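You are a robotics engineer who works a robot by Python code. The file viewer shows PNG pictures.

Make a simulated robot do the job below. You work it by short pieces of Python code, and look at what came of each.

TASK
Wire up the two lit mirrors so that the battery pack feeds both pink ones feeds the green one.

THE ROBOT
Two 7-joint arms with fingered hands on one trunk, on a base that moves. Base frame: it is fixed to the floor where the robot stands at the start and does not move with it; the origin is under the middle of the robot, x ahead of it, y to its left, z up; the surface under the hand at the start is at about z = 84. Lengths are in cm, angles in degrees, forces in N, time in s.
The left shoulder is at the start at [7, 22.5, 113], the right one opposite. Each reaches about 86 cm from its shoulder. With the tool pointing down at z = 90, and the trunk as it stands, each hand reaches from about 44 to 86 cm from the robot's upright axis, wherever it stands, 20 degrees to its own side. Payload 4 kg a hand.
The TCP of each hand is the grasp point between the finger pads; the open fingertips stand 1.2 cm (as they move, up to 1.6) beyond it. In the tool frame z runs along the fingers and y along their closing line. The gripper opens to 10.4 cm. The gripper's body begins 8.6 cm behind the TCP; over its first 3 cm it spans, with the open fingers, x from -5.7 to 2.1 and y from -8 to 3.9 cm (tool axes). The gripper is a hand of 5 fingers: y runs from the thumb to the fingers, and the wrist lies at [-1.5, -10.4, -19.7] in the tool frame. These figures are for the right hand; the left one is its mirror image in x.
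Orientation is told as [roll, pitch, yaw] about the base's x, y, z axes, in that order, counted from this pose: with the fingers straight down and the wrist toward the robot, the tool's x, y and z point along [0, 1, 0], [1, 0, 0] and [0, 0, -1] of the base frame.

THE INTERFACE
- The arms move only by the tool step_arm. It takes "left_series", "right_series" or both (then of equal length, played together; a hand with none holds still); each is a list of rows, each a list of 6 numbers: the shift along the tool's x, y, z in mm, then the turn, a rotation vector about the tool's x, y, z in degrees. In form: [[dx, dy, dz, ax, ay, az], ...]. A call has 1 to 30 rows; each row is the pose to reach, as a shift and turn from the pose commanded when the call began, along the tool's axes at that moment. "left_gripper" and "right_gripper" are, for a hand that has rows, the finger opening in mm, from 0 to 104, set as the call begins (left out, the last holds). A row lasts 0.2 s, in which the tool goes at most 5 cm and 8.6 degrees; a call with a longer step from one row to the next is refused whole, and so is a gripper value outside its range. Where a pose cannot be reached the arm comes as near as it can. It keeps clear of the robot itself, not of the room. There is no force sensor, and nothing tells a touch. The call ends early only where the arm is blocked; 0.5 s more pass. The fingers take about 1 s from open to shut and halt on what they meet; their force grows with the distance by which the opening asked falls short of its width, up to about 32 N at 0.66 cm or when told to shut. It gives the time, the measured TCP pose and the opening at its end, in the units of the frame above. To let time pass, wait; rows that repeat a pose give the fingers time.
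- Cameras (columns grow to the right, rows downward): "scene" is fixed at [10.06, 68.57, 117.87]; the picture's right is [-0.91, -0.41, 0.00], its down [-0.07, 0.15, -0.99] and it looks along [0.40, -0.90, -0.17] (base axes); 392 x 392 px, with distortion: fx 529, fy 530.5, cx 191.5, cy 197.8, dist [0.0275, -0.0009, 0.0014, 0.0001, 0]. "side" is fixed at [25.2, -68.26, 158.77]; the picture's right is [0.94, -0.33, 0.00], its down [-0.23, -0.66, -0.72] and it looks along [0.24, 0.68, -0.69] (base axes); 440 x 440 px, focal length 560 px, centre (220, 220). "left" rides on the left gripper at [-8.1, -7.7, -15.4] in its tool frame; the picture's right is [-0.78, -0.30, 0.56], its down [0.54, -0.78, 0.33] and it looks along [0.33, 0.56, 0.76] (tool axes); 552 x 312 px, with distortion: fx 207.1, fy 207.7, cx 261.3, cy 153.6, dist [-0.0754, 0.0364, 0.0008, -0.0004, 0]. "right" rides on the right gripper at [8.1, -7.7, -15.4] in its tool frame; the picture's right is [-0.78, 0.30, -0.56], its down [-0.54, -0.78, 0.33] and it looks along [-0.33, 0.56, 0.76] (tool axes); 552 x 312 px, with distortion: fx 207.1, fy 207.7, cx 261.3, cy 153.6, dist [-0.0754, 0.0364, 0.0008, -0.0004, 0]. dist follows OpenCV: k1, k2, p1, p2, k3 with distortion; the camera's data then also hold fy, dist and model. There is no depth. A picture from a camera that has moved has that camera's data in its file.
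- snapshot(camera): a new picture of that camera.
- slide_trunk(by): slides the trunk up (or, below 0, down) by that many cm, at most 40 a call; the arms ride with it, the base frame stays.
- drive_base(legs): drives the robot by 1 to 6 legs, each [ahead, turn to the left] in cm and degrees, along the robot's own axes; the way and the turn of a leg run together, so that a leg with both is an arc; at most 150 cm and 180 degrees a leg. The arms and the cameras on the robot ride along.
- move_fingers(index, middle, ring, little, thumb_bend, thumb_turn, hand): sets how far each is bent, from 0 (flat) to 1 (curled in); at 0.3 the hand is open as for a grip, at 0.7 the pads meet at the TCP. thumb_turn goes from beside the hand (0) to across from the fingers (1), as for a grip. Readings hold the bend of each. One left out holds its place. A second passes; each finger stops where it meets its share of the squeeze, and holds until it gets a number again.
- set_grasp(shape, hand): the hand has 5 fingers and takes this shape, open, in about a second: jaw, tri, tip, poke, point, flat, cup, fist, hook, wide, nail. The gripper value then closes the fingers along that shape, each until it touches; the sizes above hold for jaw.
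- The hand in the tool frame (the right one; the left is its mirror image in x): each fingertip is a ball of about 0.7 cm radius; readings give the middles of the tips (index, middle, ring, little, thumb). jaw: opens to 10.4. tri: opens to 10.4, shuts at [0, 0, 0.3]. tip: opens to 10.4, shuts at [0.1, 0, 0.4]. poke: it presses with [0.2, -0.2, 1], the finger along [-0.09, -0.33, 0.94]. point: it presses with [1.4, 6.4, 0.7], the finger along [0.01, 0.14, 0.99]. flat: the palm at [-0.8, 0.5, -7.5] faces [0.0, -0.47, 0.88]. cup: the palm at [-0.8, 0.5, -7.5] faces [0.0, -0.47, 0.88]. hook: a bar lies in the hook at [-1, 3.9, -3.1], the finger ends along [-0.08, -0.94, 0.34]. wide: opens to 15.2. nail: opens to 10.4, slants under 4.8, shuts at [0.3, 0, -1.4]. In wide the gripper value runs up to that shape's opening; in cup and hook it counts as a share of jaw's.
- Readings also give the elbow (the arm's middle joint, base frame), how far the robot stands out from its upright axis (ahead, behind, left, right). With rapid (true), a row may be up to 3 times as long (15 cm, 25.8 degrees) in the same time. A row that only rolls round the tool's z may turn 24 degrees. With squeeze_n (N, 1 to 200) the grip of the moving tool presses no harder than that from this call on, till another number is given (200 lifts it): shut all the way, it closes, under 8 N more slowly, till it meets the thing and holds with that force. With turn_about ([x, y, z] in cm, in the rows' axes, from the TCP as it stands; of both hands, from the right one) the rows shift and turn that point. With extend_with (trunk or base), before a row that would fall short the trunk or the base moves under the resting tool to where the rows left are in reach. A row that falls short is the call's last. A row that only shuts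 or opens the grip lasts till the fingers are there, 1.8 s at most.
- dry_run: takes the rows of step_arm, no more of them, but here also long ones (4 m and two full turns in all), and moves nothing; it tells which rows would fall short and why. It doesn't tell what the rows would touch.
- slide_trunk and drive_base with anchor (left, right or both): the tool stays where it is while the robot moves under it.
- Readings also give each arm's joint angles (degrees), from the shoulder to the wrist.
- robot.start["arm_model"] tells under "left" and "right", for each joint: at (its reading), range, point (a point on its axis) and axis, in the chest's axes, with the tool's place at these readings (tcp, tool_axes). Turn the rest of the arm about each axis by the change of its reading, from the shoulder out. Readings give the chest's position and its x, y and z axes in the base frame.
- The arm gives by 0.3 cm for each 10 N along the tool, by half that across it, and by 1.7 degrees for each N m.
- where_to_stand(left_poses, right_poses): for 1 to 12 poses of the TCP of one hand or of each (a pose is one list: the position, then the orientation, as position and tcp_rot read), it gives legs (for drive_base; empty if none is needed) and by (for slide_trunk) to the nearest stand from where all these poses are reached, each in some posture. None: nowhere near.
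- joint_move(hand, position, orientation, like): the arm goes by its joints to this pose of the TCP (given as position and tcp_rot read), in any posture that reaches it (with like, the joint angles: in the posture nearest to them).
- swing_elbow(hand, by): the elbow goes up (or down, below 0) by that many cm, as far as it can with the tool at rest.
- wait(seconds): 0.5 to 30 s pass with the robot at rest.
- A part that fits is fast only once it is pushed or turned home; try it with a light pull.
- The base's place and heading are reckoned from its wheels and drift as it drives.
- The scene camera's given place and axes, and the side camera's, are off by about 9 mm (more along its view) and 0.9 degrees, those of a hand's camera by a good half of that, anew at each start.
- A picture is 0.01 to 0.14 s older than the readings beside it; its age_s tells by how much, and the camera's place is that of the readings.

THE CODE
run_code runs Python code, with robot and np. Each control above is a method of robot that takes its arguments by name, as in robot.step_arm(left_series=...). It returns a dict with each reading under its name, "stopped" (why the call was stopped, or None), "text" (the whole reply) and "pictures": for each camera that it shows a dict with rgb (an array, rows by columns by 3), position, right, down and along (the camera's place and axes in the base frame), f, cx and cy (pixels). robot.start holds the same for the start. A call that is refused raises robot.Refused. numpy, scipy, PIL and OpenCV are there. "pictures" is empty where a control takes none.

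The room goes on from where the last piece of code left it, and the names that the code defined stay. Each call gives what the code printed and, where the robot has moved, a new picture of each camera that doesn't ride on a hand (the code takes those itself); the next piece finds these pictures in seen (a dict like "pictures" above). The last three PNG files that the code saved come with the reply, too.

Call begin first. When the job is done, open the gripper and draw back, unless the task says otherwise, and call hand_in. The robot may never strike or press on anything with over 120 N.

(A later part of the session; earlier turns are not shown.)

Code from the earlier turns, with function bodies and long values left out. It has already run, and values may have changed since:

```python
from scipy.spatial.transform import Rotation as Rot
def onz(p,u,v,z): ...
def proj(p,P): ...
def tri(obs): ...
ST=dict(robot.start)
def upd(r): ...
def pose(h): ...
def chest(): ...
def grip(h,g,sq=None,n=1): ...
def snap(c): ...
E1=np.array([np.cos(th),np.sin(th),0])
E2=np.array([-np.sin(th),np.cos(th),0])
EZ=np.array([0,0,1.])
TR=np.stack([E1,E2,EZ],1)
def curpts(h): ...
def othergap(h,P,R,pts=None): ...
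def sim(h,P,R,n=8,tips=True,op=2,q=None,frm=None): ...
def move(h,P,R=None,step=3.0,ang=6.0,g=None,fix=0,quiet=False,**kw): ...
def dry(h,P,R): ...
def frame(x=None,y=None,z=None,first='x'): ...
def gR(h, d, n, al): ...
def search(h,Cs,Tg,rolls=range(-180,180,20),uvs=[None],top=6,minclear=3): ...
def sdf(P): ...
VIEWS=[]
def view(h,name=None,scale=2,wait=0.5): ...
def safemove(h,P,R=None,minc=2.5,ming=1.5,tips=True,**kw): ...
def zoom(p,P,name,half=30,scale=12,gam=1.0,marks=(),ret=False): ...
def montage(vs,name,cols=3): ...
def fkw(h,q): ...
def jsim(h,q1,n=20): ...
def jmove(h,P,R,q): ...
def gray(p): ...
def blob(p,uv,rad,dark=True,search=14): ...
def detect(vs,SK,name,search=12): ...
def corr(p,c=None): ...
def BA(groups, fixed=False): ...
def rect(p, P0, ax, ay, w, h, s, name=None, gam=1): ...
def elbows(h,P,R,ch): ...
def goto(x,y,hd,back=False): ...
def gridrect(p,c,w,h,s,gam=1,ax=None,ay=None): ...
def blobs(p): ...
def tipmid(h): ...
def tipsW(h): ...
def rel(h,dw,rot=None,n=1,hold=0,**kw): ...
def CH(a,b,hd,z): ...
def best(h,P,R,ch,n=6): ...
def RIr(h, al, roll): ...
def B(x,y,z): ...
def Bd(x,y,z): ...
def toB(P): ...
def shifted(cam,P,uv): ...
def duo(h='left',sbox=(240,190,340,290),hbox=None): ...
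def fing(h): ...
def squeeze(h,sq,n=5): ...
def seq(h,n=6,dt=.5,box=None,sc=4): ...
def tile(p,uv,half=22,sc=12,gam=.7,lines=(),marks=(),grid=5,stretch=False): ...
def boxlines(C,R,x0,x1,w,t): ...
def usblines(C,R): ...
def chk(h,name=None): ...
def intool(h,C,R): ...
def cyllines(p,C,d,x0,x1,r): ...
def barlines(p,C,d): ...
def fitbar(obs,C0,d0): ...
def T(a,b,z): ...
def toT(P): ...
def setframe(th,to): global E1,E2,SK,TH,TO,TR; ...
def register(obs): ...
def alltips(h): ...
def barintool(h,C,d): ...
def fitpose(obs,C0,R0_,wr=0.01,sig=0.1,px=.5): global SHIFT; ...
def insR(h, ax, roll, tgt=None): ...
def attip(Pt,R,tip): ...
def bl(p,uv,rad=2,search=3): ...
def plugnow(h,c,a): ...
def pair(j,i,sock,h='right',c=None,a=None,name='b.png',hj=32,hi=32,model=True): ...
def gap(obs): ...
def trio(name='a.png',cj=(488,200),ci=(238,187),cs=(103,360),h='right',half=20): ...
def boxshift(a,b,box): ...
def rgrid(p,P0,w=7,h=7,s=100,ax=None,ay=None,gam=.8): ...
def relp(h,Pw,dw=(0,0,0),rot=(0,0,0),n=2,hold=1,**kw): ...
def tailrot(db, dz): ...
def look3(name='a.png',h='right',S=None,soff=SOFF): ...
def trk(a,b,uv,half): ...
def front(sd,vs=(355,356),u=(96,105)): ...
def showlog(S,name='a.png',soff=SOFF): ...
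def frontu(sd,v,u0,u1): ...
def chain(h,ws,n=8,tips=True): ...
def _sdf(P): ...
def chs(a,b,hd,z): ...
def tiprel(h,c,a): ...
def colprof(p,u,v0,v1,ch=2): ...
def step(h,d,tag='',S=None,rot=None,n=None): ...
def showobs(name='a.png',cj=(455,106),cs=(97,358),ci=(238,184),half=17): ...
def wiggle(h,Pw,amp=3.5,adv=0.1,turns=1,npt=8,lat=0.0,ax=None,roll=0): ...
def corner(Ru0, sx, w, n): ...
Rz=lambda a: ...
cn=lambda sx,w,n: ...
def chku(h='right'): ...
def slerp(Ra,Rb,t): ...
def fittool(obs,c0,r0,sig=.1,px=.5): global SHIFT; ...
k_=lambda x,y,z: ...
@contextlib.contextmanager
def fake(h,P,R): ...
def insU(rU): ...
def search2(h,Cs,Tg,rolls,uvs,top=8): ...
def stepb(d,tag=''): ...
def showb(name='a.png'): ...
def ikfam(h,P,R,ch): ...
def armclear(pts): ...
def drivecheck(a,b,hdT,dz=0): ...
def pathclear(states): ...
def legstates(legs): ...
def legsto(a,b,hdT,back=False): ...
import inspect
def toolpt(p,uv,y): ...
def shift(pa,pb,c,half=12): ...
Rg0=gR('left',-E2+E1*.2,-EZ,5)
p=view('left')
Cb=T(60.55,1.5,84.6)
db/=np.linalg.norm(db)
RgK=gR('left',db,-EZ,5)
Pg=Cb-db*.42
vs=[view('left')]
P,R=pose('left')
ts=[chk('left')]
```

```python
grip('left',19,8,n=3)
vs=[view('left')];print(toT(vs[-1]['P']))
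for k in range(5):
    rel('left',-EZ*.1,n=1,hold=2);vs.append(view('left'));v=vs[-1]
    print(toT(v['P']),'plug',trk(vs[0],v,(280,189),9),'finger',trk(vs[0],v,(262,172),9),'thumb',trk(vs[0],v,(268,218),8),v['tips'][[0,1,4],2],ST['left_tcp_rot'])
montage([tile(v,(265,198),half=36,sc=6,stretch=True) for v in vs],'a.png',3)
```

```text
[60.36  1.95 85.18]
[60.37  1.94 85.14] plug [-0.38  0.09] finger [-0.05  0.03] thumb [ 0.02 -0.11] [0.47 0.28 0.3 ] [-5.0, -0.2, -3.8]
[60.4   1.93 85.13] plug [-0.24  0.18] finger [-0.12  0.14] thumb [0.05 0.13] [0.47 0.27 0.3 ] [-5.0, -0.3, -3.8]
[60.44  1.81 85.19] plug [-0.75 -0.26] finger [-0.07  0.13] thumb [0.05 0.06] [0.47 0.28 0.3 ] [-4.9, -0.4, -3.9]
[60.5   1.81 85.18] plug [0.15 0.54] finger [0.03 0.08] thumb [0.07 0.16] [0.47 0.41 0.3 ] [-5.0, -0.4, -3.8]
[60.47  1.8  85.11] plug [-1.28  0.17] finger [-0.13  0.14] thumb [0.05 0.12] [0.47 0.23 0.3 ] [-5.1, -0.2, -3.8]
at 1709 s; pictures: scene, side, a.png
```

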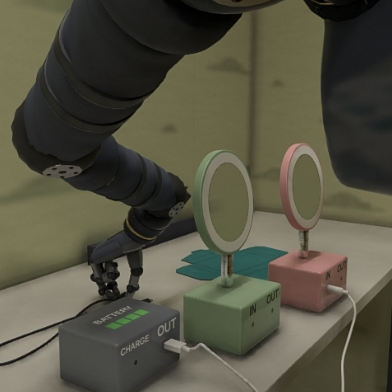

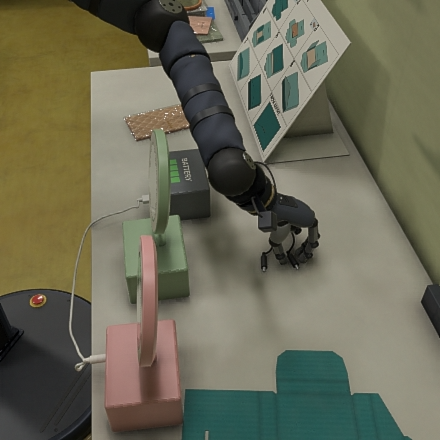

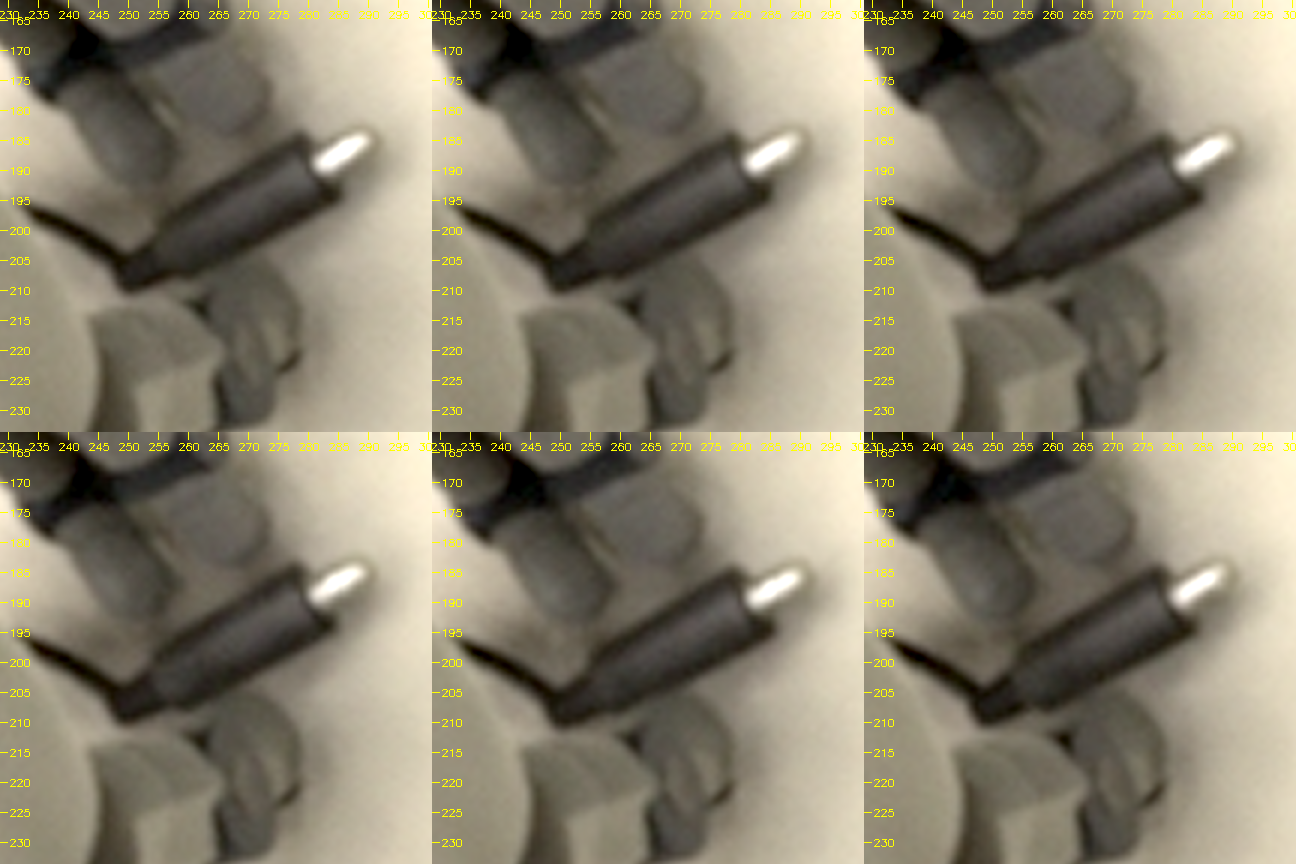

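```python
rel('left',EZ*1.0,n=3,hold=1)
p=view('left')
Pf=onz(corr(p),*(proj(corr(p),Cb+db*1.3)[0]),84.6)
yv=RgK[:,1]
Rt=Rot.from_rotvec(np.cross(-yv,-EZ)*np.radians(5)).as_matrix()@RgK
tp=np.array([[-.85,1.05,.44],[.88,1.08,.35],[-.05,-1.08,.22]]);print((tp@Rt.T)[:,2].round(2))
Pg=Cb-db*.45+yv*(-0.03);Pg[2]=85.45
move('left',Pg,Rt,step=.5,fix=1)
p=view('left');print(toT(p['P']))
montage([tile(p,(265,198),half=36,sc=8,stretch=True,lines=barlines(p,Cb,db)),rgrid(p,T(60.5,1.5,84.6),6,6,96)],'a.png',2)
```

```text
[-0.27 -0.33 -0.31]
moved left err 0.21 0.4
[60.3   1.8  85.43]
at 1713 s; pictures: scene, side, a.png
```

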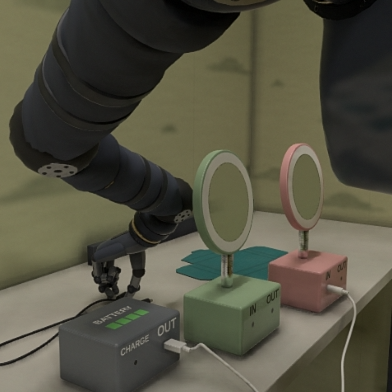

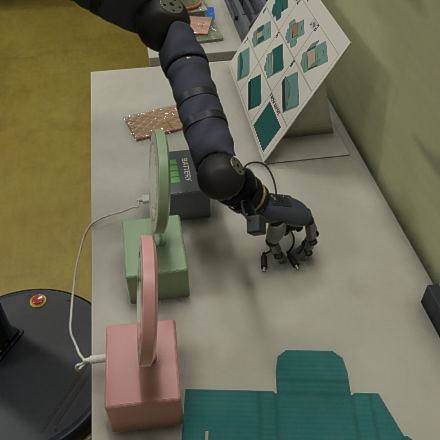

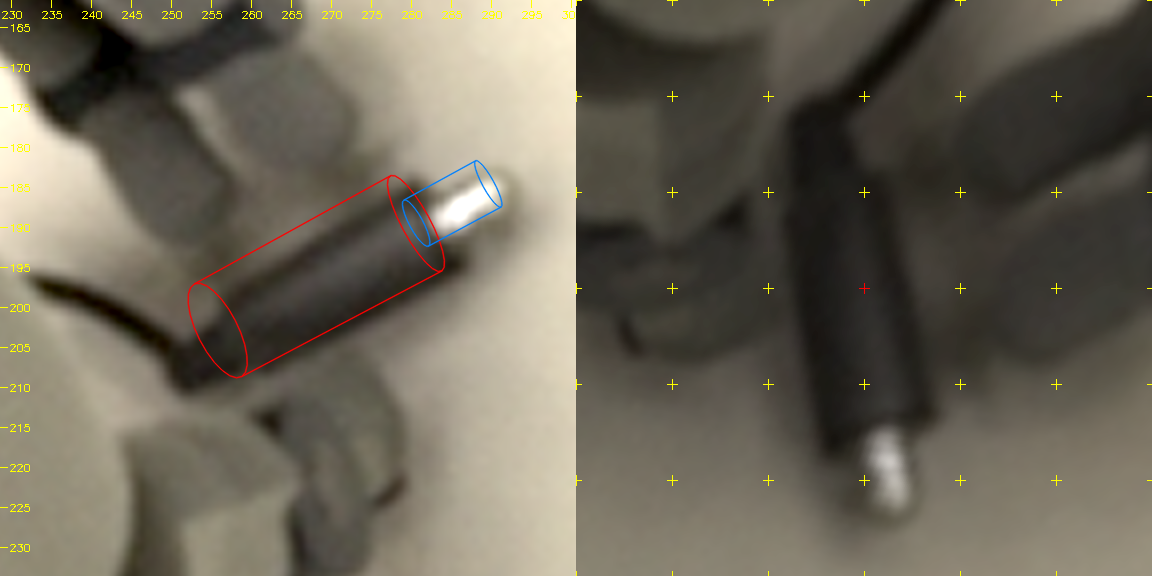

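```python
rel('left',-EZ*.43,n=3,hold=2);print(toT(pose('left')[0]));ts=[chk('left')]
grip('left',0,8,n=5);upd(robot.wait(seconds=1));ts.append(chk('left'));print(toT(pose('left')[0]))
squeeze('left',11,n=5);upd(robot.wait(seconds=1));ts.append(chk('left'))
print(toT(pose('left')[0]))
montage(ts,'a.png',4)
```

```text
[60.39  1.86 85.21]
op 1.78 [-0.95, 1.74, 0.34] [0.78, 1.68, 0.29] [-0.02, -1.66, 0.26] [0.62, 0.63, 0.95, 0.96, 0.64, 1.0]
op 0.62 [-0.9, 1.1, 0.37] [0.95, 1.12, 0.35] [-0.02, -1.02, 0.3] [0.67, 0.67, 1.0, 1.0, 0.68, 1.0]
[60.32  1.78 85.31]
op 0.73 [-0.79, 1.13, 0.46] [0.9, 1.1, 0.23] [-0.02, -1.02, 0.3] [0.67, 0.68, 1.0, 1.0, 0.68, 1.0]
[60.32  1.77 85.3 ]
at 1719 s; pictures: scene, side, a.png
```

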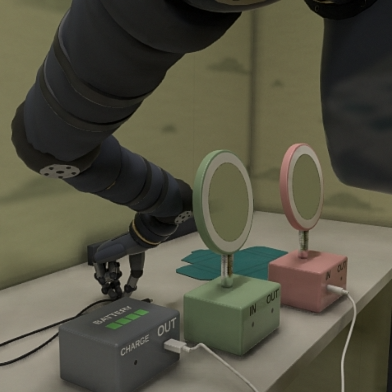

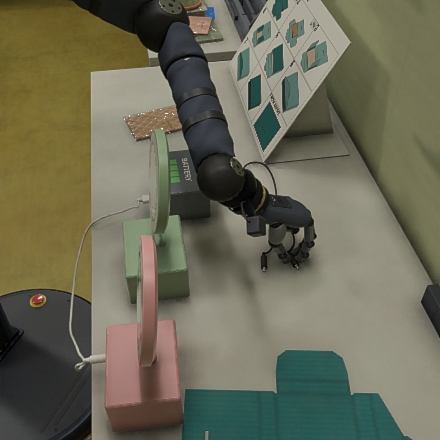

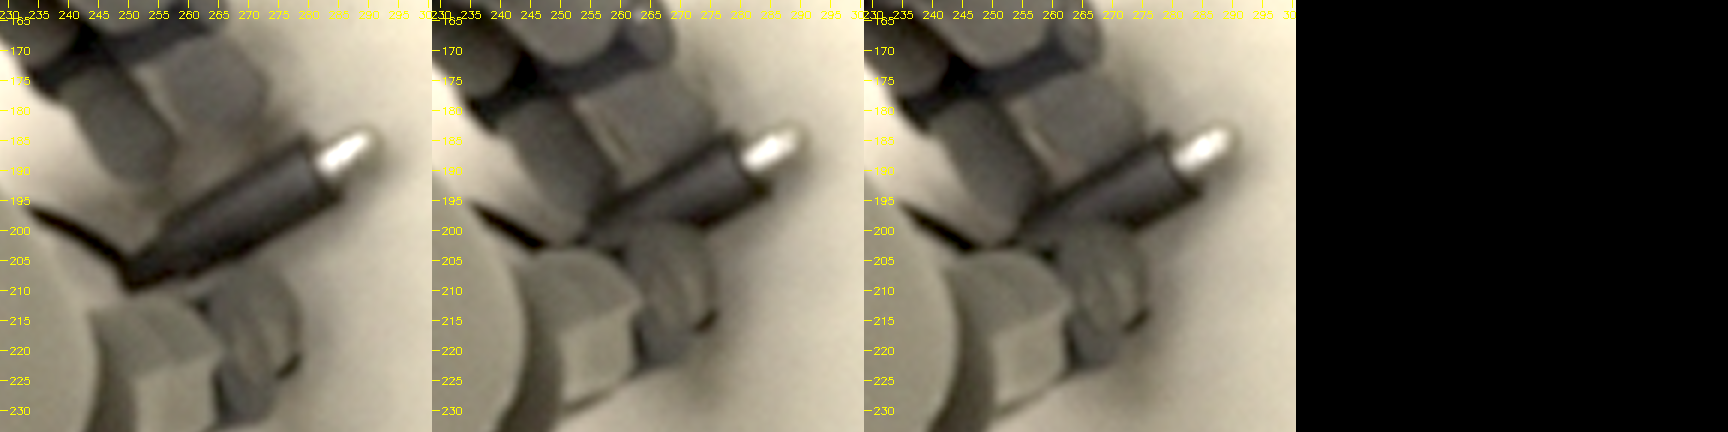

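```python
grip('left',20,8,n=3)
rel('left',EZ*4,n=4,hold=1)
upd(robot.set_grasp(shape='nail',hand='left'));print(np.array(ST['left_fingertips']))
grip('left',22,5,n=6);print(np.array(ST['left_fingertips']),ST['left_opening'],ST['left_bend'])
p=view('left','b.png');print(toT(p['P']))
montage([rgrid(p,T(60.5,1.5,84.6),8,8,96),tile(snap('side'),(292,240),40,9)],'a.png',2)
```

```text
[[-0.22  5.81  0.18]
 [ 0.9  -0.42 -4.38]
 [ 2.51 -0.74 -5.66]
 [ 3.72 -0.8  -6.21]
 [ 0.   -5.8   0.12]]
[[-0.37  1.88 -1.35]
 [ 0.89 -0.34 -4.7 ]
 [ 2.53 -0.67 -5.44]
 [ 3.6  -0.8  -6.16]
 [-0.17 -1.9  -1.4 ]] 2.25 [0.72, 0.93, 0.95, 0.96, 0.5, 1.0]
[60.4   2.   89.06]
Traceback (most recent call last):
  File "code225", line 6, in <module>
    montage([rgrid(p,T(60.5,1.5,84.6),8,8,96),tile(snap('side'),(292,240),40,9)],'a.png',2)
    ~~~~~~~^^^^^^^^^^^^^^^^^^^^^^^^^^^^^^^^^^^^^^^^^^^^^^^^^^^^^^^^^^^^^^^^^^^^^^^^^^^^^^^^
  File "code18", line 12, in montage
    Image.fromarray(np.vstack([np.hstack(ims[i:i+cols]) for i in range(0,len(ims),cols)])).save(name)
                               ~~~~~~~~~^^^^^^^^^^^^^^^
ValueError: all the input array dimensions except for the concatenation axis must match exactly, but along dimension 0, the array at index 0 has size 768 and the array at index 1 has size 720
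at 1727 s; pictures: scene, side, b.png
```

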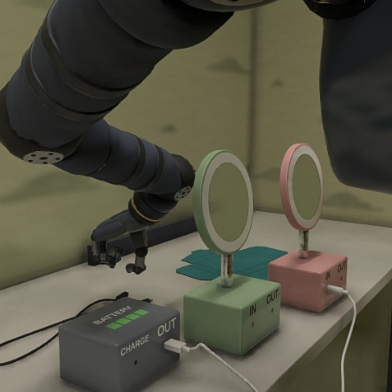

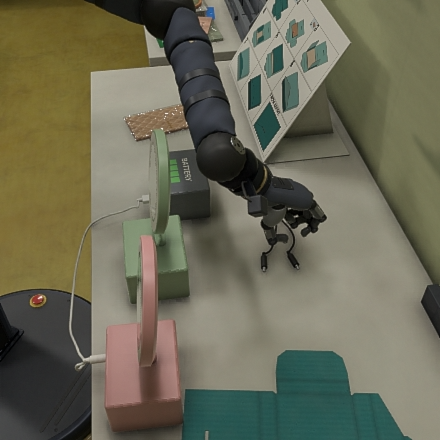

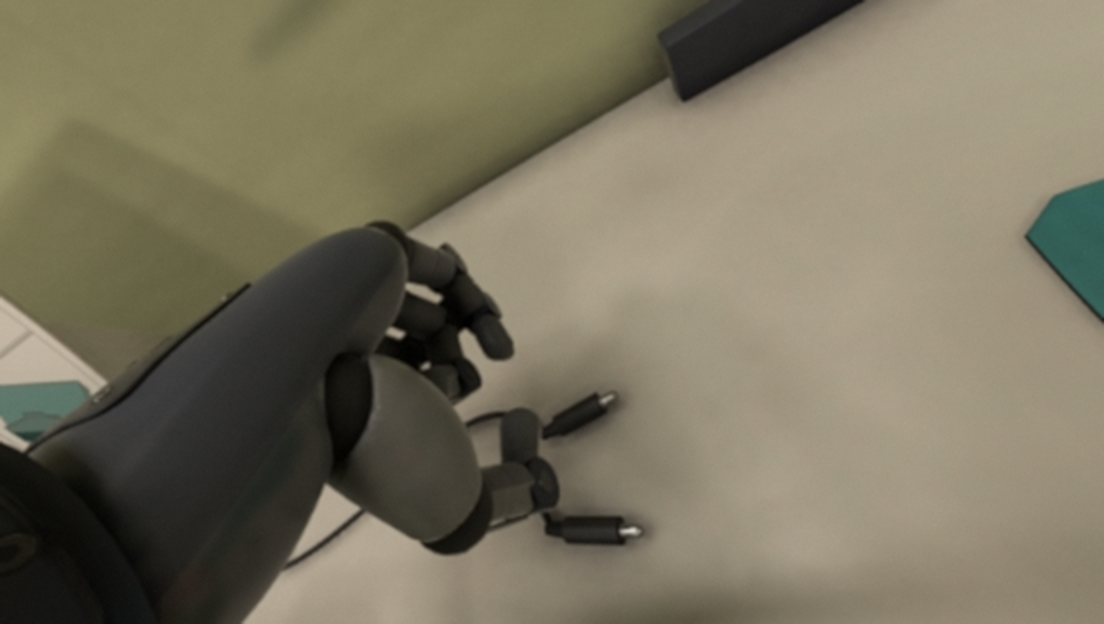

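```python
Pf=onz(corr(p),300.5,201.3,84.6);Pr=onz(corr(p),277,214,84.6);print(toT(Pf),toT(Pr))
montage([rgrid(p,T(60.5,1.5,84.6),8,8,90),tile(snap('side'),(292,240),40,9)],'a.png',2)
Rn=gR('left',db,-EZ,0)
s=sim('left',T(60.4,1.8,83.4),Rn,tips=False,op=2.2);print(s)
```

```text
[60.7   0.   84.58] [60.16  2.73 84.58]
{'err': np.float64(0.0), 'worst': (1.3, 'table', 'ring', np.float64(1.0)), 'og': 37.8, 'q': array([ 63.,   8., -91.,  47.,  33., -70.,  99.]), 'elb': array([ 43.,  17., 115.])}
at 1727 s; pictures: a.png
```

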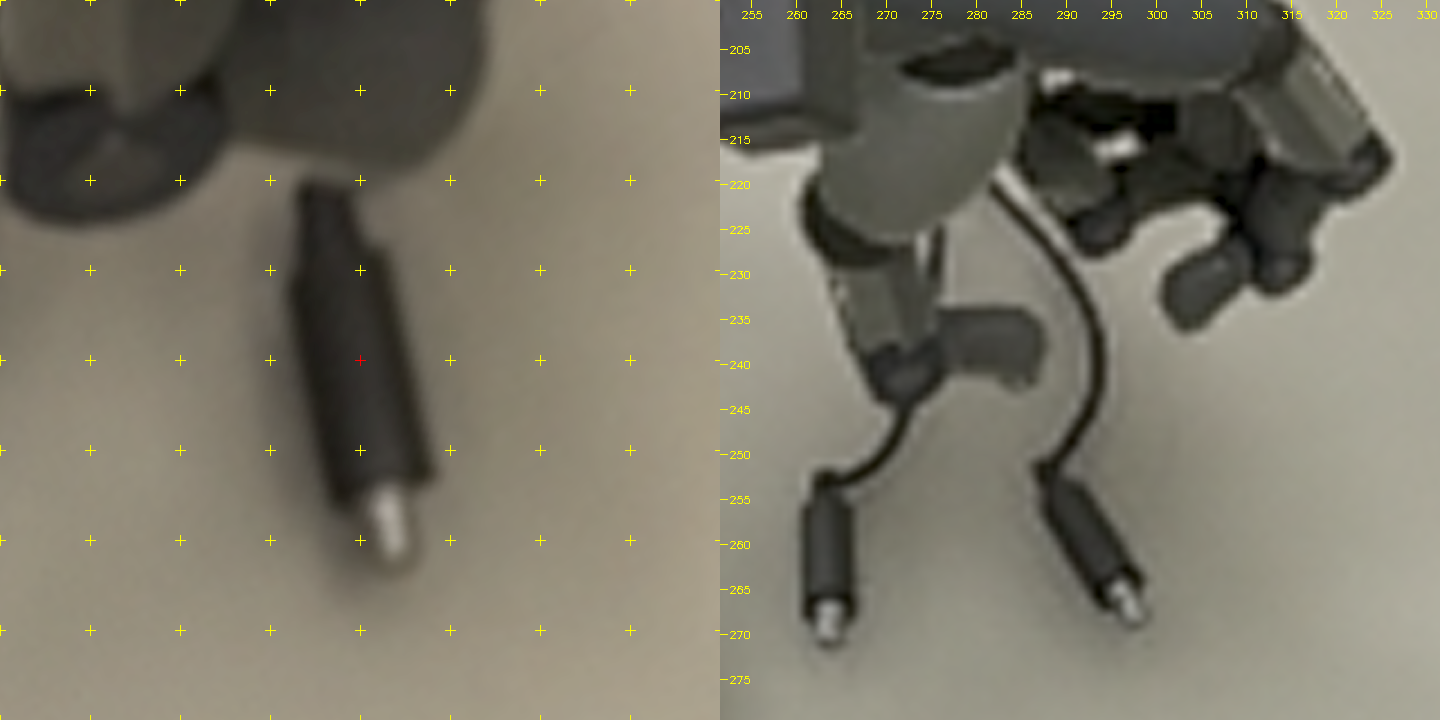

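```python
Cb=T(60.42,1.37,84.6);db=TR@np.array([.19,-.98,0]);db/=np.linalg.norm(db)
Rn=gR('left',db,-EZ,0)
Pn=attip(Cb-db*.35,Rn,np.array([-.27,0,0]));Pn[2]=85.5
safemove('left',Pn,Rn,minc=1,step=1.5,fix=1,tips=False);print(armclear(curpts('left')))
Pn[2]=84.3;move('left',Pn,Rn,step=.6,fix=1)
vs=[view('left')];print(toT(vs[-1]['P']),armclear(curpts('left')))
for k in range(3):
    rel('left',-EZ*.2,n=1,hold=2);vs.append(view('left'));v=vs[-1];print(toT(v['P']),v['tips'][[0,4]].ravel())
montage([tile(v,(258,192),half=36,sc=6,stretch=True,lines=barlines(v,Cb,db)) for v in vs]+[tile(snap('side'),(288,255),36,6)],'a.png',3)
```

```text
moved left err 0.19 0.4
(3.4, 'gdisc', 'fore')
moved left err 0.06 0.4
[60.27  1.92 84.32] (3.2, 'gdisc', 'fore')
[60.36  1.93 84.11] [-0.37  1.88 -1.35 -0.17 -1.9  -1.4 ]
[60.38  1.9  83.92] [-0.37  1.88 -1.35 -0.17 -1.9  -1.4 ]
[60.29  2.02 83.77] [-0.37  1.88 -1.35 -0.17 -1.9  -1.4 ]
at 1734 s; pictures: scene, side, a.png
```

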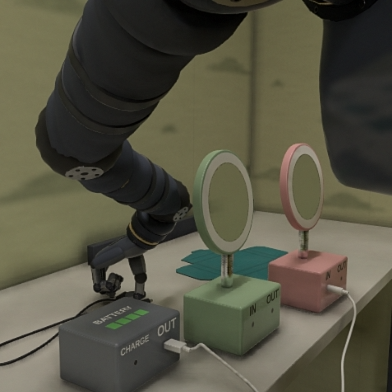

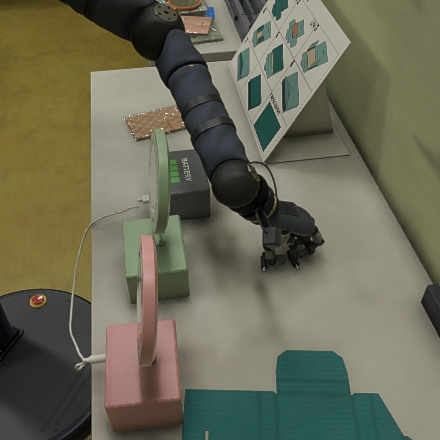

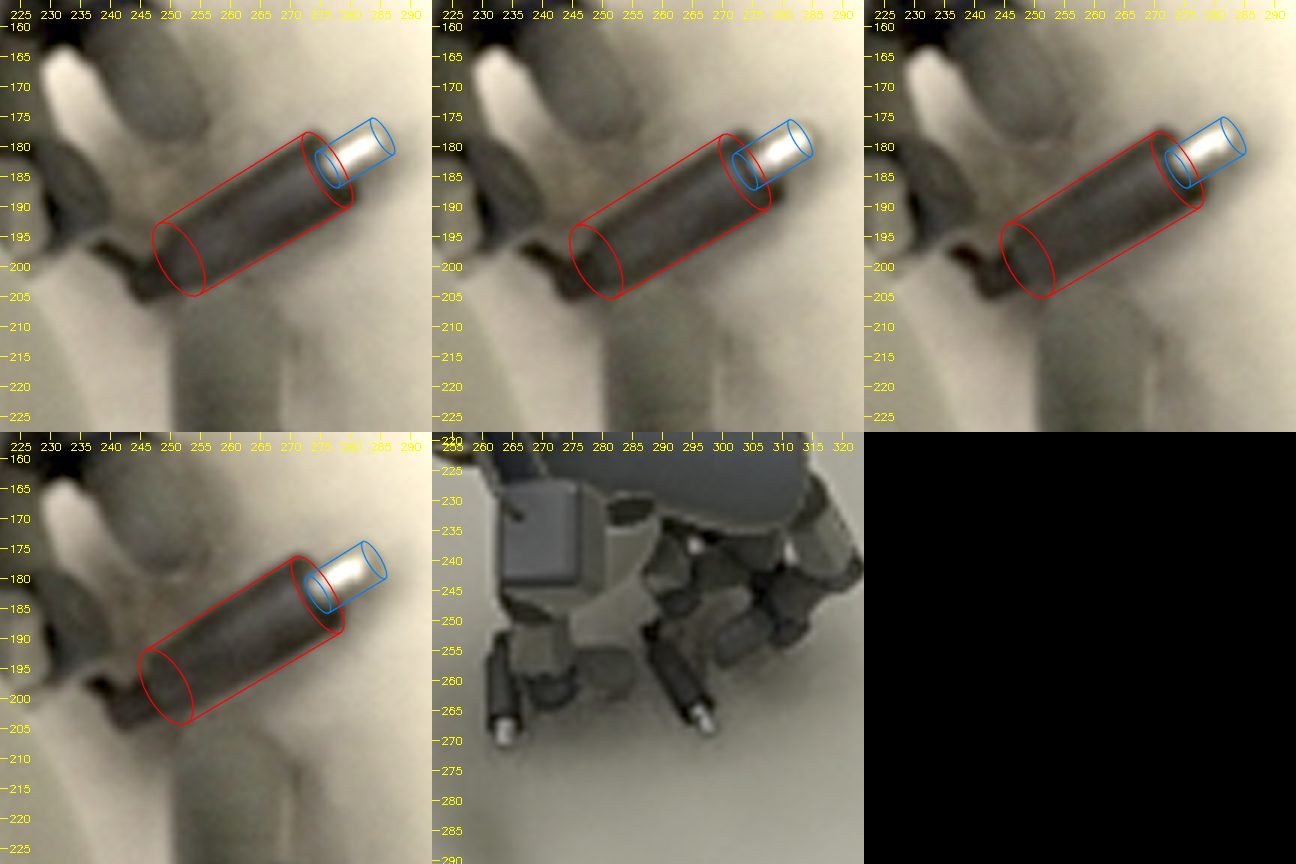

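```python
vs=[vs[-1]]
for k in range(4):
    rel('left',-EZ*.15+(db*.05 if k<2 else 0),n=1,hold=2);vs.append(view('left'));v=vs[-1]
    print(toT(v['P']),v['tips'][[0,4]].ravel(),trk(vs[0],v,(275,182),9))
    if k>0 and vs[-2]['P'][2]-v['P'][2]<.05: break
montage([tile(v,(258,192),half=36,sc=6,stretch=True) for v in vs]+[tile(snap('side'),(288,255),36,6)],'a.png',3)
```

```text
[60.34  1.92 83.56] [-0.37  1.88 -1.35 -0.17 -1.9  -1.4 ] [-1.93 -0.48]
[60.38  1.86 83.39] [-0.37  1.88 -1.35 -0.17 -1.9  -1.4 ] [-3.83  0.35]
[60.45  1.93 83.3 ] [-0.25  1.82 -1.44 -0.17 -1.9  -1.4 ] [-4.62  0.28]
[60.45  1.92 83.32] [-0.25  1.82 -1.44 -0.17 -1.9  -1.4 ] [-4.42  0.35]
at 1739 s; pictures: scene, side, a.png
```

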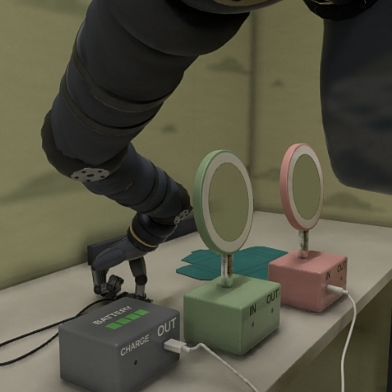

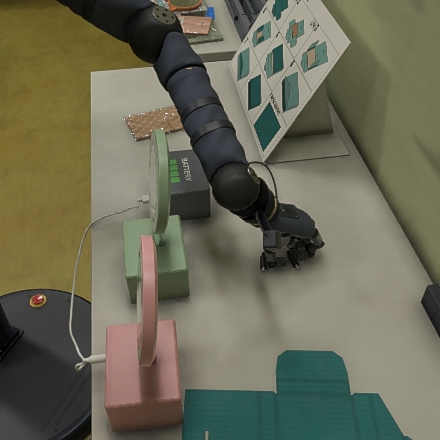

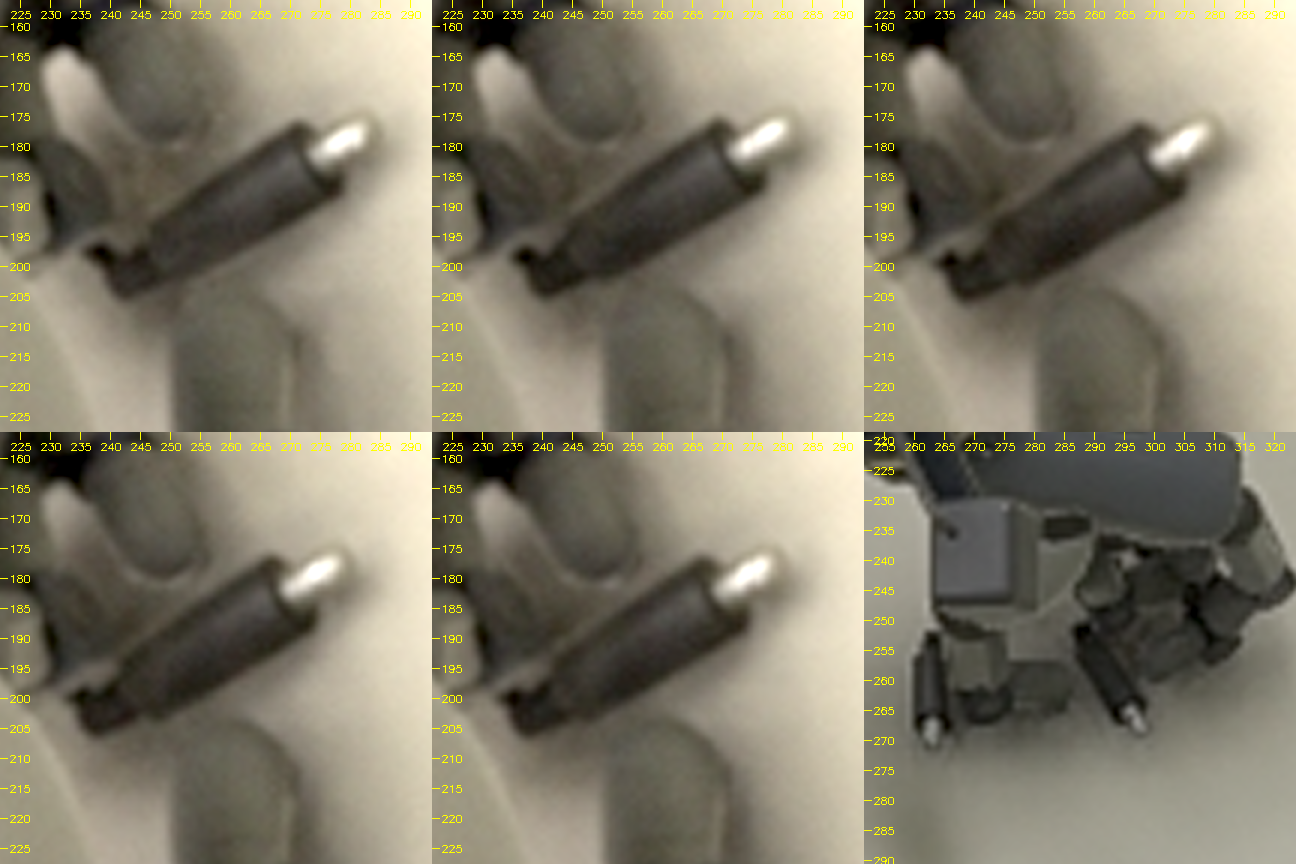

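```python
def chkn():
    v=view('left',wait=0);print(ST['left_opening'],v['tips'][[0,4]].ravel(),toT(v['P']));return tile(v,(256,190),half=36,sc=6,stretch=True)
grip('left',0,5,n=2);upd(robot.wait(seconds=.5));ts=[chkn()]
rel('left',EZ*3.2,n=4,hold=2);ts.append(chkn())
upd(robot.wait(seconds=20));ts.append(chkn())
ts.append(tile(snap('side'),(288,245),36,6))
montage(ts,'a.png',4)
```

```text
0.81 [-0.42  1.   -1.41 -0.33 -1.28 -1.56] [60.46  1.9  83.39]
0.7 [-0.27  0.93 -1.32 -0.23 -1.34 -1.5 ] [60.29  1.82 86.27]
0.67 [-0.41  0.91 -1.39 -0.23 -1.34 -1.5 ] [60.3   1.85 86.25]
at 1762 s; pictures: scene, side, a.png
```

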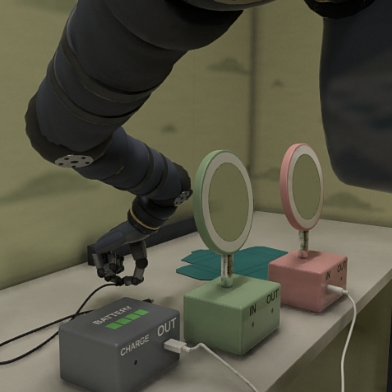

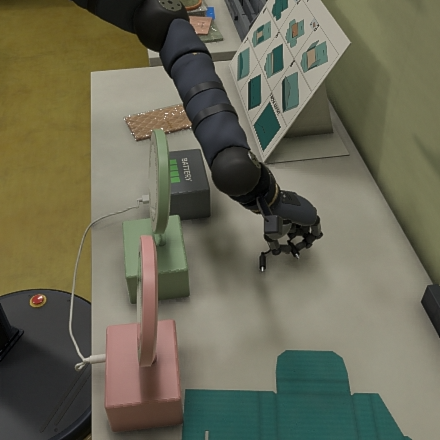

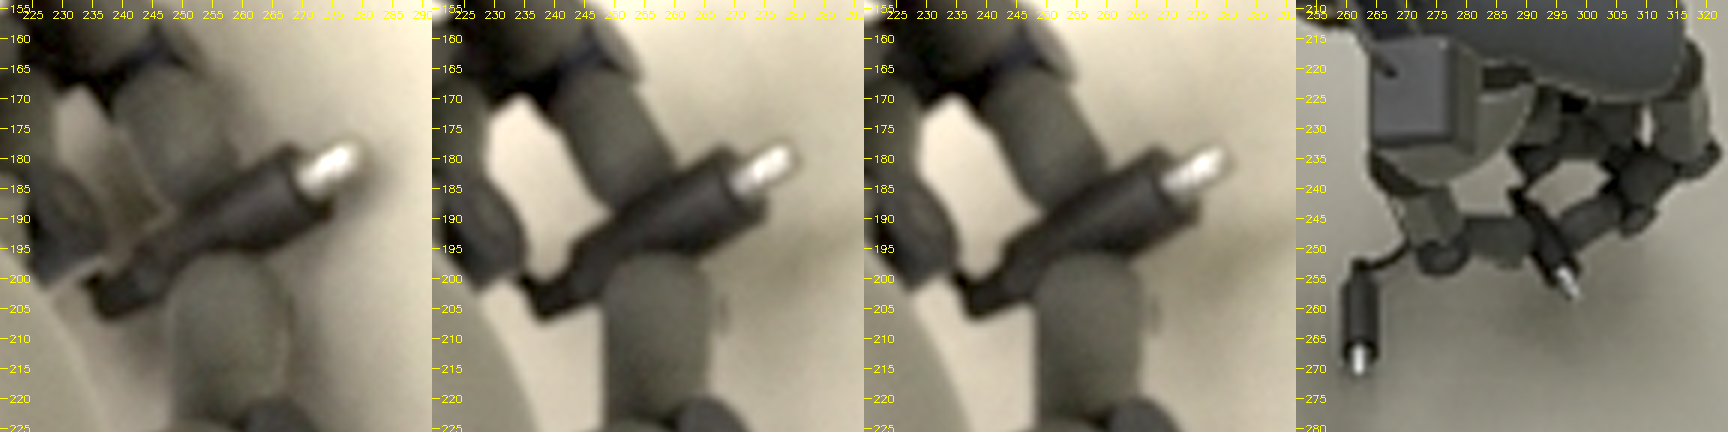

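```python
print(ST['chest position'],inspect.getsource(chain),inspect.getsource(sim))
rel('left',EZ*4+E2*1,n=5)
upd(robot.slide_trunk(by=13));print(ST['chest position']);ts=[chkn()]
montage(ts,'a.png',1)
```

```text
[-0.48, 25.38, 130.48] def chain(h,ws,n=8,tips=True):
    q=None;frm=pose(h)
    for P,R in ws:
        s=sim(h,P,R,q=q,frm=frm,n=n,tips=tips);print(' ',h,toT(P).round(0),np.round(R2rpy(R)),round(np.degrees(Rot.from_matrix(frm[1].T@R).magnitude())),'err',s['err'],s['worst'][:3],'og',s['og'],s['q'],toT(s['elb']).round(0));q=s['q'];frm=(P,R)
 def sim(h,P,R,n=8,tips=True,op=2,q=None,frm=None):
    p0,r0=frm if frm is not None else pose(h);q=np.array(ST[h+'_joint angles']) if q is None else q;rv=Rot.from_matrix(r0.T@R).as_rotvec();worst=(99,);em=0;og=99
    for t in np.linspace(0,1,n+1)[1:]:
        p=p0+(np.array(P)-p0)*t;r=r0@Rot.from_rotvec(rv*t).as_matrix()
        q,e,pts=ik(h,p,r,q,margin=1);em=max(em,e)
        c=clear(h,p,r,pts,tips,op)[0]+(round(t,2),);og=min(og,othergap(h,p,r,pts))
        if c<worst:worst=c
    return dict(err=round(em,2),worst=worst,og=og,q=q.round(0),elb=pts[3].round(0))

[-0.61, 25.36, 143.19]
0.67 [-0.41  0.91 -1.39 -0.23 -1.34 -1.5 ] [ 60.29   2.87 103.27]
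at 1765 s; pictures: scene, side, a.png
```

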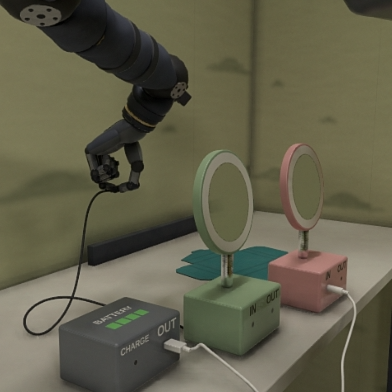

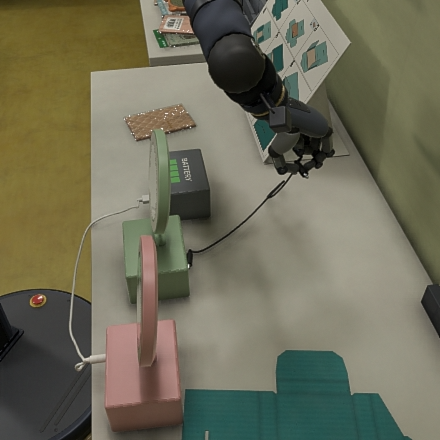

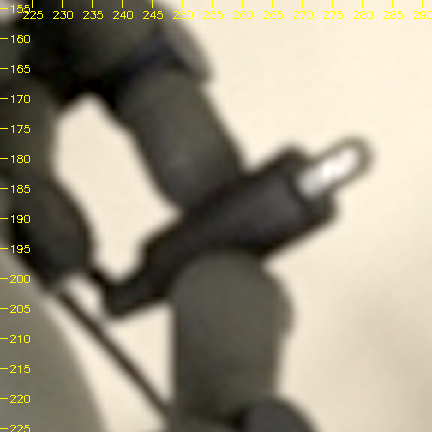

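```python
P,R=pose('left');xa=R[:,0]
def pit(a,yaw=0): return Rz(yaw)@Rot.from_rotvec(-xa*np.radians(a)).as_matrix()@R
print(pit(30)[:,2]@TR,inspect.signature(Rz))
W=[(T(58,8,118),pit(12)),(T(56,13,135),pit(28)),(T(54,18,150),pit(42)),(T(52,21,160),pit(48))]
chain('left',W,tips=False)
```

```text
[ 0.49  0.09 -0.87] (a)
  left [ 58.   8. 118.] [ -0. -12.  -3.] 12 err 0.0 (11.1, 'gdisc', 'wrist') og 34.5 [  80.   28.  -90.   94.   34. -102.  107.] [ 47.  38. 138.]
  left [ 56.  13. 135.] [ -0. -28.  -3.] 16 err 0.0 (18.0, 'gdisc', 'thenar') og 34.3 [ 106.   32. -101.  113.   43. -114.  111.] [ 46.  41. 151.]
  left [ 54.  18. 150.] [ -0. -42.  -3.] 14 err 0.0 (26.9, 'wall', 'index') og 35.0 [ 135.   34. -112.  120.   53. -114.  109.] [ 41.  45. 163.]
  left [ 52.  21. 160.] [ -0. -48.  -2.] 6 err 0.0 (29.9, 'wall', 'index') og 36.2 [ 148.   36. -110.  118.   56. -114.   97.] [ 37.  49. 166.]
at 1765 s; pictures: none, as the robot has not moved
```

```python
ts=[]
for P_,R_ in W[:2]:
    safemove('left',P_,R_,minc=5,step=1.2,ang=3,tips=False);ts.append(chkn())
montage(ts,'a.png',2)
```

```text
moved left err 0.24 0.2
0.68 [-0.41  0.91 -1.39 -0.23 -1.34 -1.5 ] [ 57.82   8.16 117.98]
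moved left err 0.23 0.3
0.67 [-0.41  0.91 -1.39 -0.23 -1.34 -1.5 ] [ 56.06  12.85 135.16]
at 1772 s; pictures: scene, side, a.png
```

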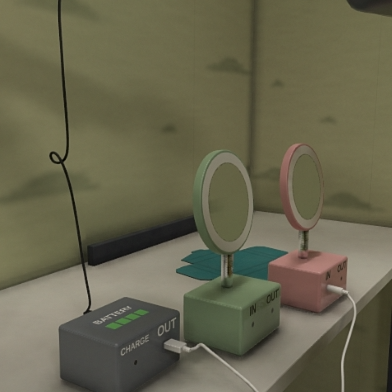

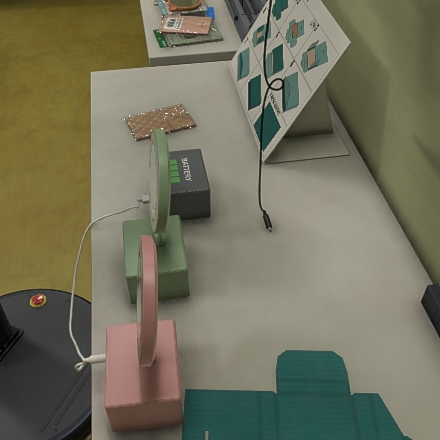

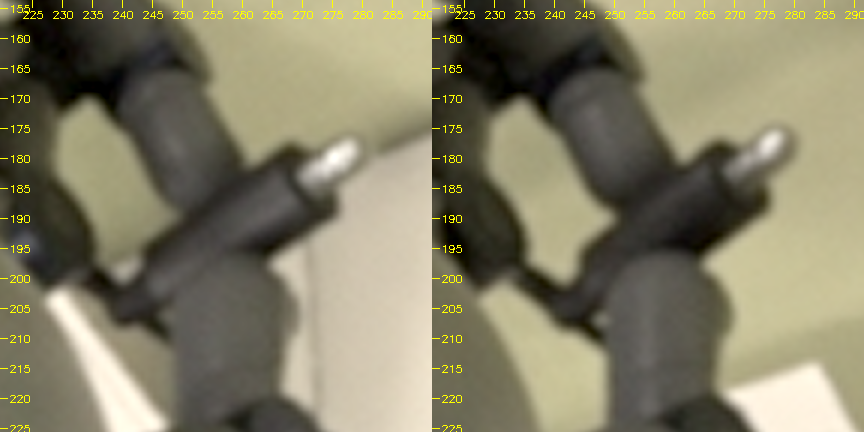

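```python
ts=[]
safemove('left',W[2][0],W[2][1],minc=5,step=1.5,ang=3,tips=False);ts.append(chkn())
upd(robot.wait(seconds=2));ts.append(chkn())
montage(ts,'a.png',2)
```

```text
moved left err 0.2 0.5
0.67 [-0.41  0.91 -1.39 -0.21 -1.34 -1.46] [ 53.9   17.96 149.83]
0.67 [-0.41  0.91 -1.39 -0.24 -1.31 -1.45] [ 53.86  17.95 149.82]
at 1779 s; pictures: scene, side, a.png
```

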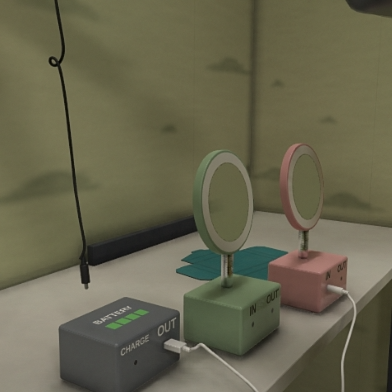

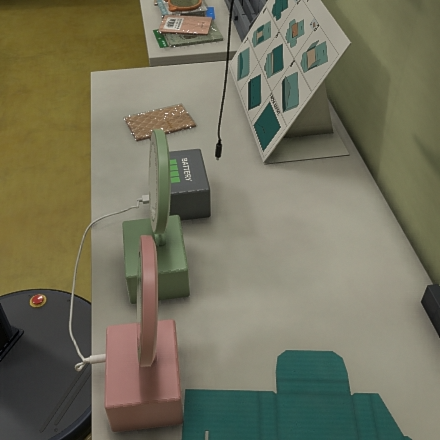

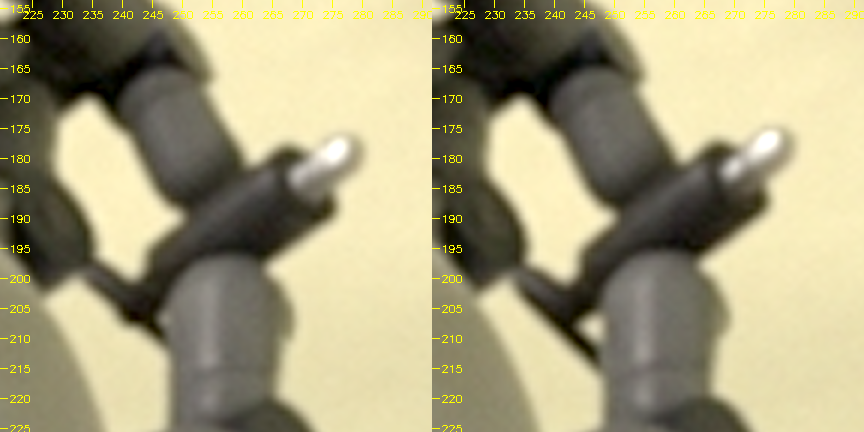

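```python
Ph,e=tri([(corr(seen['scene']),87,288),(corr(seen['side']),218,158)]);print(toT(Ph),e)
v=VIEWS[262];print(toT(v['P']),(TR.T@v['R']).round(2))
```

```text
[51.12 24.53 93.82] [0.52, 0.52]
[ 24.02 -14.68  29.3 ] [[ 0.03  0.97 -0.24]
 [ 0.1  -0.24 -0.96]
 [-0.99  0.   -0.1 ]]
at 1779 s; pictures: none, as the robot has not moved
```

```python
safemove('left',T(52,19,154),pose('left')[1],minc=5,step=1.2,tips=False)
print(pathclear(legstates([[-36,0]])))
upd(robot.drive_base(legs=[[-36,0]]));print(ST['robot x, y, heading'],toT([*ST['robot x, y, heading'][:2],0]))
ts=[chkn()];montage(ts,'a.png',1)
for hd,base in [(-4,(-34,35)),(-32,(-34,45.4))]:
  ch=chs(*base,hd,143)
  for tg in [(20,5),(20,20),(22,35),(10,15)]:
    for ang in (-90,-70,-50,-30):
        n=E1*np.cos(np.radians(ang))+E2*np.sin(np.radians(ang))
        b=best('right',T(*tg,100),gR('right',-EZ,n,15),ch)
        if b and b[0]>6: print(hd,tg,ang,b)
```

```text
moved left err 0.23 0.1
(27.3, 'pdisc', 'r:itip', array([-4., 26.]), -32)
[-25.82, 51.32, -45.4] [-34.34  45.45  -0.02]
0.68 [-0.41  0.91 -1.39 -0.24 -1.31 -1.45] [ 21.64  37.73 153.87]
-4 (20, 5) -90 (28, [22, 11, -49, 72, -54, -87, 18], [-15.0, 6.0, 113.0])
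-4 (20, 5) -70 (41, [19, 25, -56, 87, -51, -74, 18], [-19.0, -1.0, 114.0])
-4 (20, 5) -50 (49, [16, 38, -59, 95, -52, -55, 22], [-21.0, -7.0, 117.0])
-4 (20, 5) -30 (48, [19, 49, -64, 96, -64, -36, 38], [-22.0, -12.0, 122.0])
-4 (20, 20) -90 (13, [27, -10, -51, 53, -63, -93, 22], [-13.0, 18.0, 115.0])
-4 (20, 20) -70 (26, [20, 3, -59, 74, -60, -81, 15], [-16.0, 11.0, 112.0])
-4 (20, 20) -50 (43, [26, 20, -75, 88, -50, -72, 18], [-15.0, 2.0, 115.0])
-4 (20, 20) -30 (49, [23, 31, -71, 95, -55, -49, 19], [-18.0, -4.0, 116.0])
-4 (22, 35) -50 (19, [37, -4, -89, 64, -41, -81, 25], [-8.0, 15.0, 117.0])
-4 (22, 35) -30 (31, [30, 8, -80, 78, -52, -57, 16], [-12.0, 8.0, 115.0])
-4 (10, 15) -90 (15, [11, 4, -54, 82, -65, -100, 16], [-21.0, 11.0, 111.0])
-4 (10, 15) -70 (28, [8, 17, -61, 96, -63, -87, 14], [-24.0, 4.0, 111.0])
-4 (10, 15) -50 (39, [8, 31, -67, 105, -62, -72, 16], [-25.0, -4.0, 114.0])
-4 (10, 15) -30 (35, [9, 44, -70, 109, -65, -53, 24], [-25.0, -10.0, 118.0])
-32 (20, 5) -90 (16, [48, -7, -87, 40, -31, -71, 33], [-16.0, 15.0, 121.0])
-32 (20, 5) -70 (31, [40, 8, -77, 61, -46, -54, 24], [-23.0, 9.0, 118.0])
-32 (20, 5) -50 (42, [37, 19, -73, 69, -55, -30, 27], [-28.0, 5.0, 118.0])
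-32 (20, 5) -30 (46, [36, 23, -64, 66, 39, 8, -75], [-30.0, 3.0, 118.0])
-32 (20, 20) -70 (16, [40, -7, -89, 57, -41, -69, 25], [-19.0, 16.0, 118.0])
-32 (20, 20) -50 (28, [32, 5, -76, 71, -53, -44, 15], [-26.0, 12.0, 115.0])
-32 (20, 20) -30 (39, [38, 16, -82, 75, -60, -24, 28], [-27.0, 6.0, 118.0])
-32 (22, 35) -50 (7, [38, -16, -96, 53, -46, -58, 25], [-18.0, 22.0, 118.0])
-32 (22, 35) -30 (19, [33, -4, -84, 65, -56, -33, 17], [-22.0, 16.0, 116.0])
-32 (10, 15) -90 (23, [32, 0, -82, 69, -45, -90, 22], [-24.0, 15.0, 115.0])
-32 (10, 15) -70 (35, [28, 12, -81, 84, -51, -71, 17], [-30.0, 10.0, 114.0])
-32 (10, 15) -50 (47, [25, 24, -76, 92, -55, -47, 16], [-35.0, 6.0, 115.0])
-32 (10, 15) -30 (51, [30, 33, -79, 93, -66, -25, 30], [-36.0, 1.0, 118.0])
at 1786 s; pictures: scene, side, a.png
```

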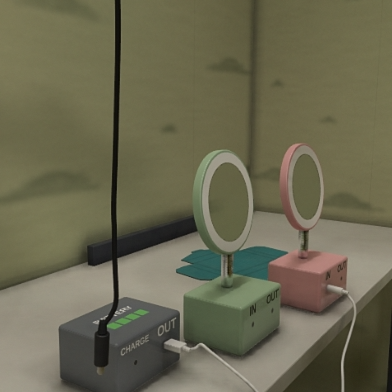

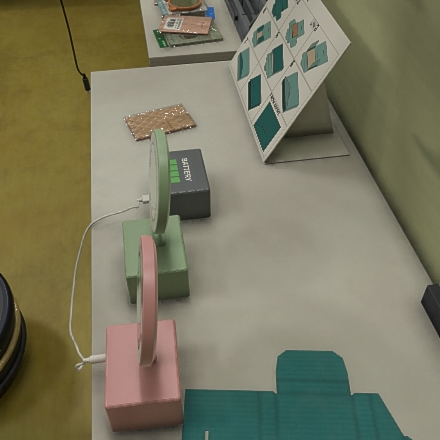

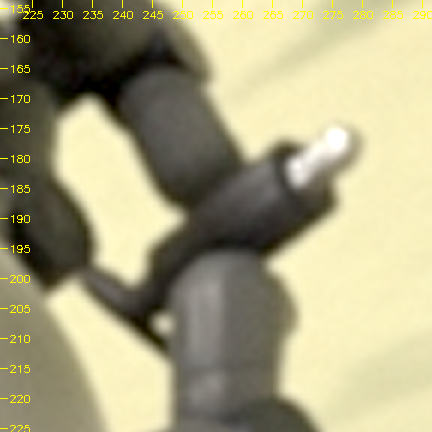

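```python
Ph,e=tri([(corr(seen['scene']),99,375),(corr(seen['side']),88,91)]);print(toT(Ph),e)
ang=-40;nH=E1*np.cos(np.radians(ang))+E2*np.sin(np.radians(ang))
RgH=gR('right',-EZ,nH,15);G0=T(15,18,100)
Ppre=G0-nH*8
print(best('right',Ppre,RgH,chest()),ST['right_joint angles'],toT(pose('right')[0]))
chain('right',[(Ppre,RgH)])
PL=pose('left')[0]+(G0-Ph)*[1,1,0];chain('left',[(PL,pose('left')[1]),],tips=False)
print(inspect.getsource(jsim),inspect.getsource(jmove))
```

```text
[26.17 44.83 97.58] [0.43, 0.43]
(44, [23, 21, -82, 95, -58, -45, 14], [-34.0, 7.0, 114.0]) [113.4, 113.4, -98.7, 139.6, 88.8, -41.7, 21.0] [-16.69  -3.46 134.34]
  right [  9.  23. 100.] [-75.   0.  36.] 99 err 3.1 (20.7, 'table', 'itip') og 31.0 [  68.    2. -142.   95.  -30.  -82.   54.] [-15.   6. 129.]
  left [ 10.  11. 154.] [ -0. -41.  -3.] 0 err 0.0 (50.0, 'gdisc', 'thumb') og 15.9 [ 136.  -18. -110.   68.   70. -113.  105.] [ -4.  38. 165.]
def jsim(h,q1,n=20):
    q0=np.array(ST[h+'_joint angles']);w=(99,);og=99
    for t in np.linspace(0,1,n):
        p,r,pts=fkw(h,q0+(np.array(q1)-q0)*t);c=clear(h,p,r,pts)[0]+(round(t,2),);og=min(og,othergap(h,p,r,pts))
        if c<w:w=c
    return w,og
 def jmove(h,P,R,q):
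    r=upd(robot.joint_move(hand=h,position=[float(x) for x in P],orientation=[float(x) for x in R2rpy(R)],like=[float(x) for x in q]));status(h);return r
at 1786 s; pictures: none, as the robot has not moved
```

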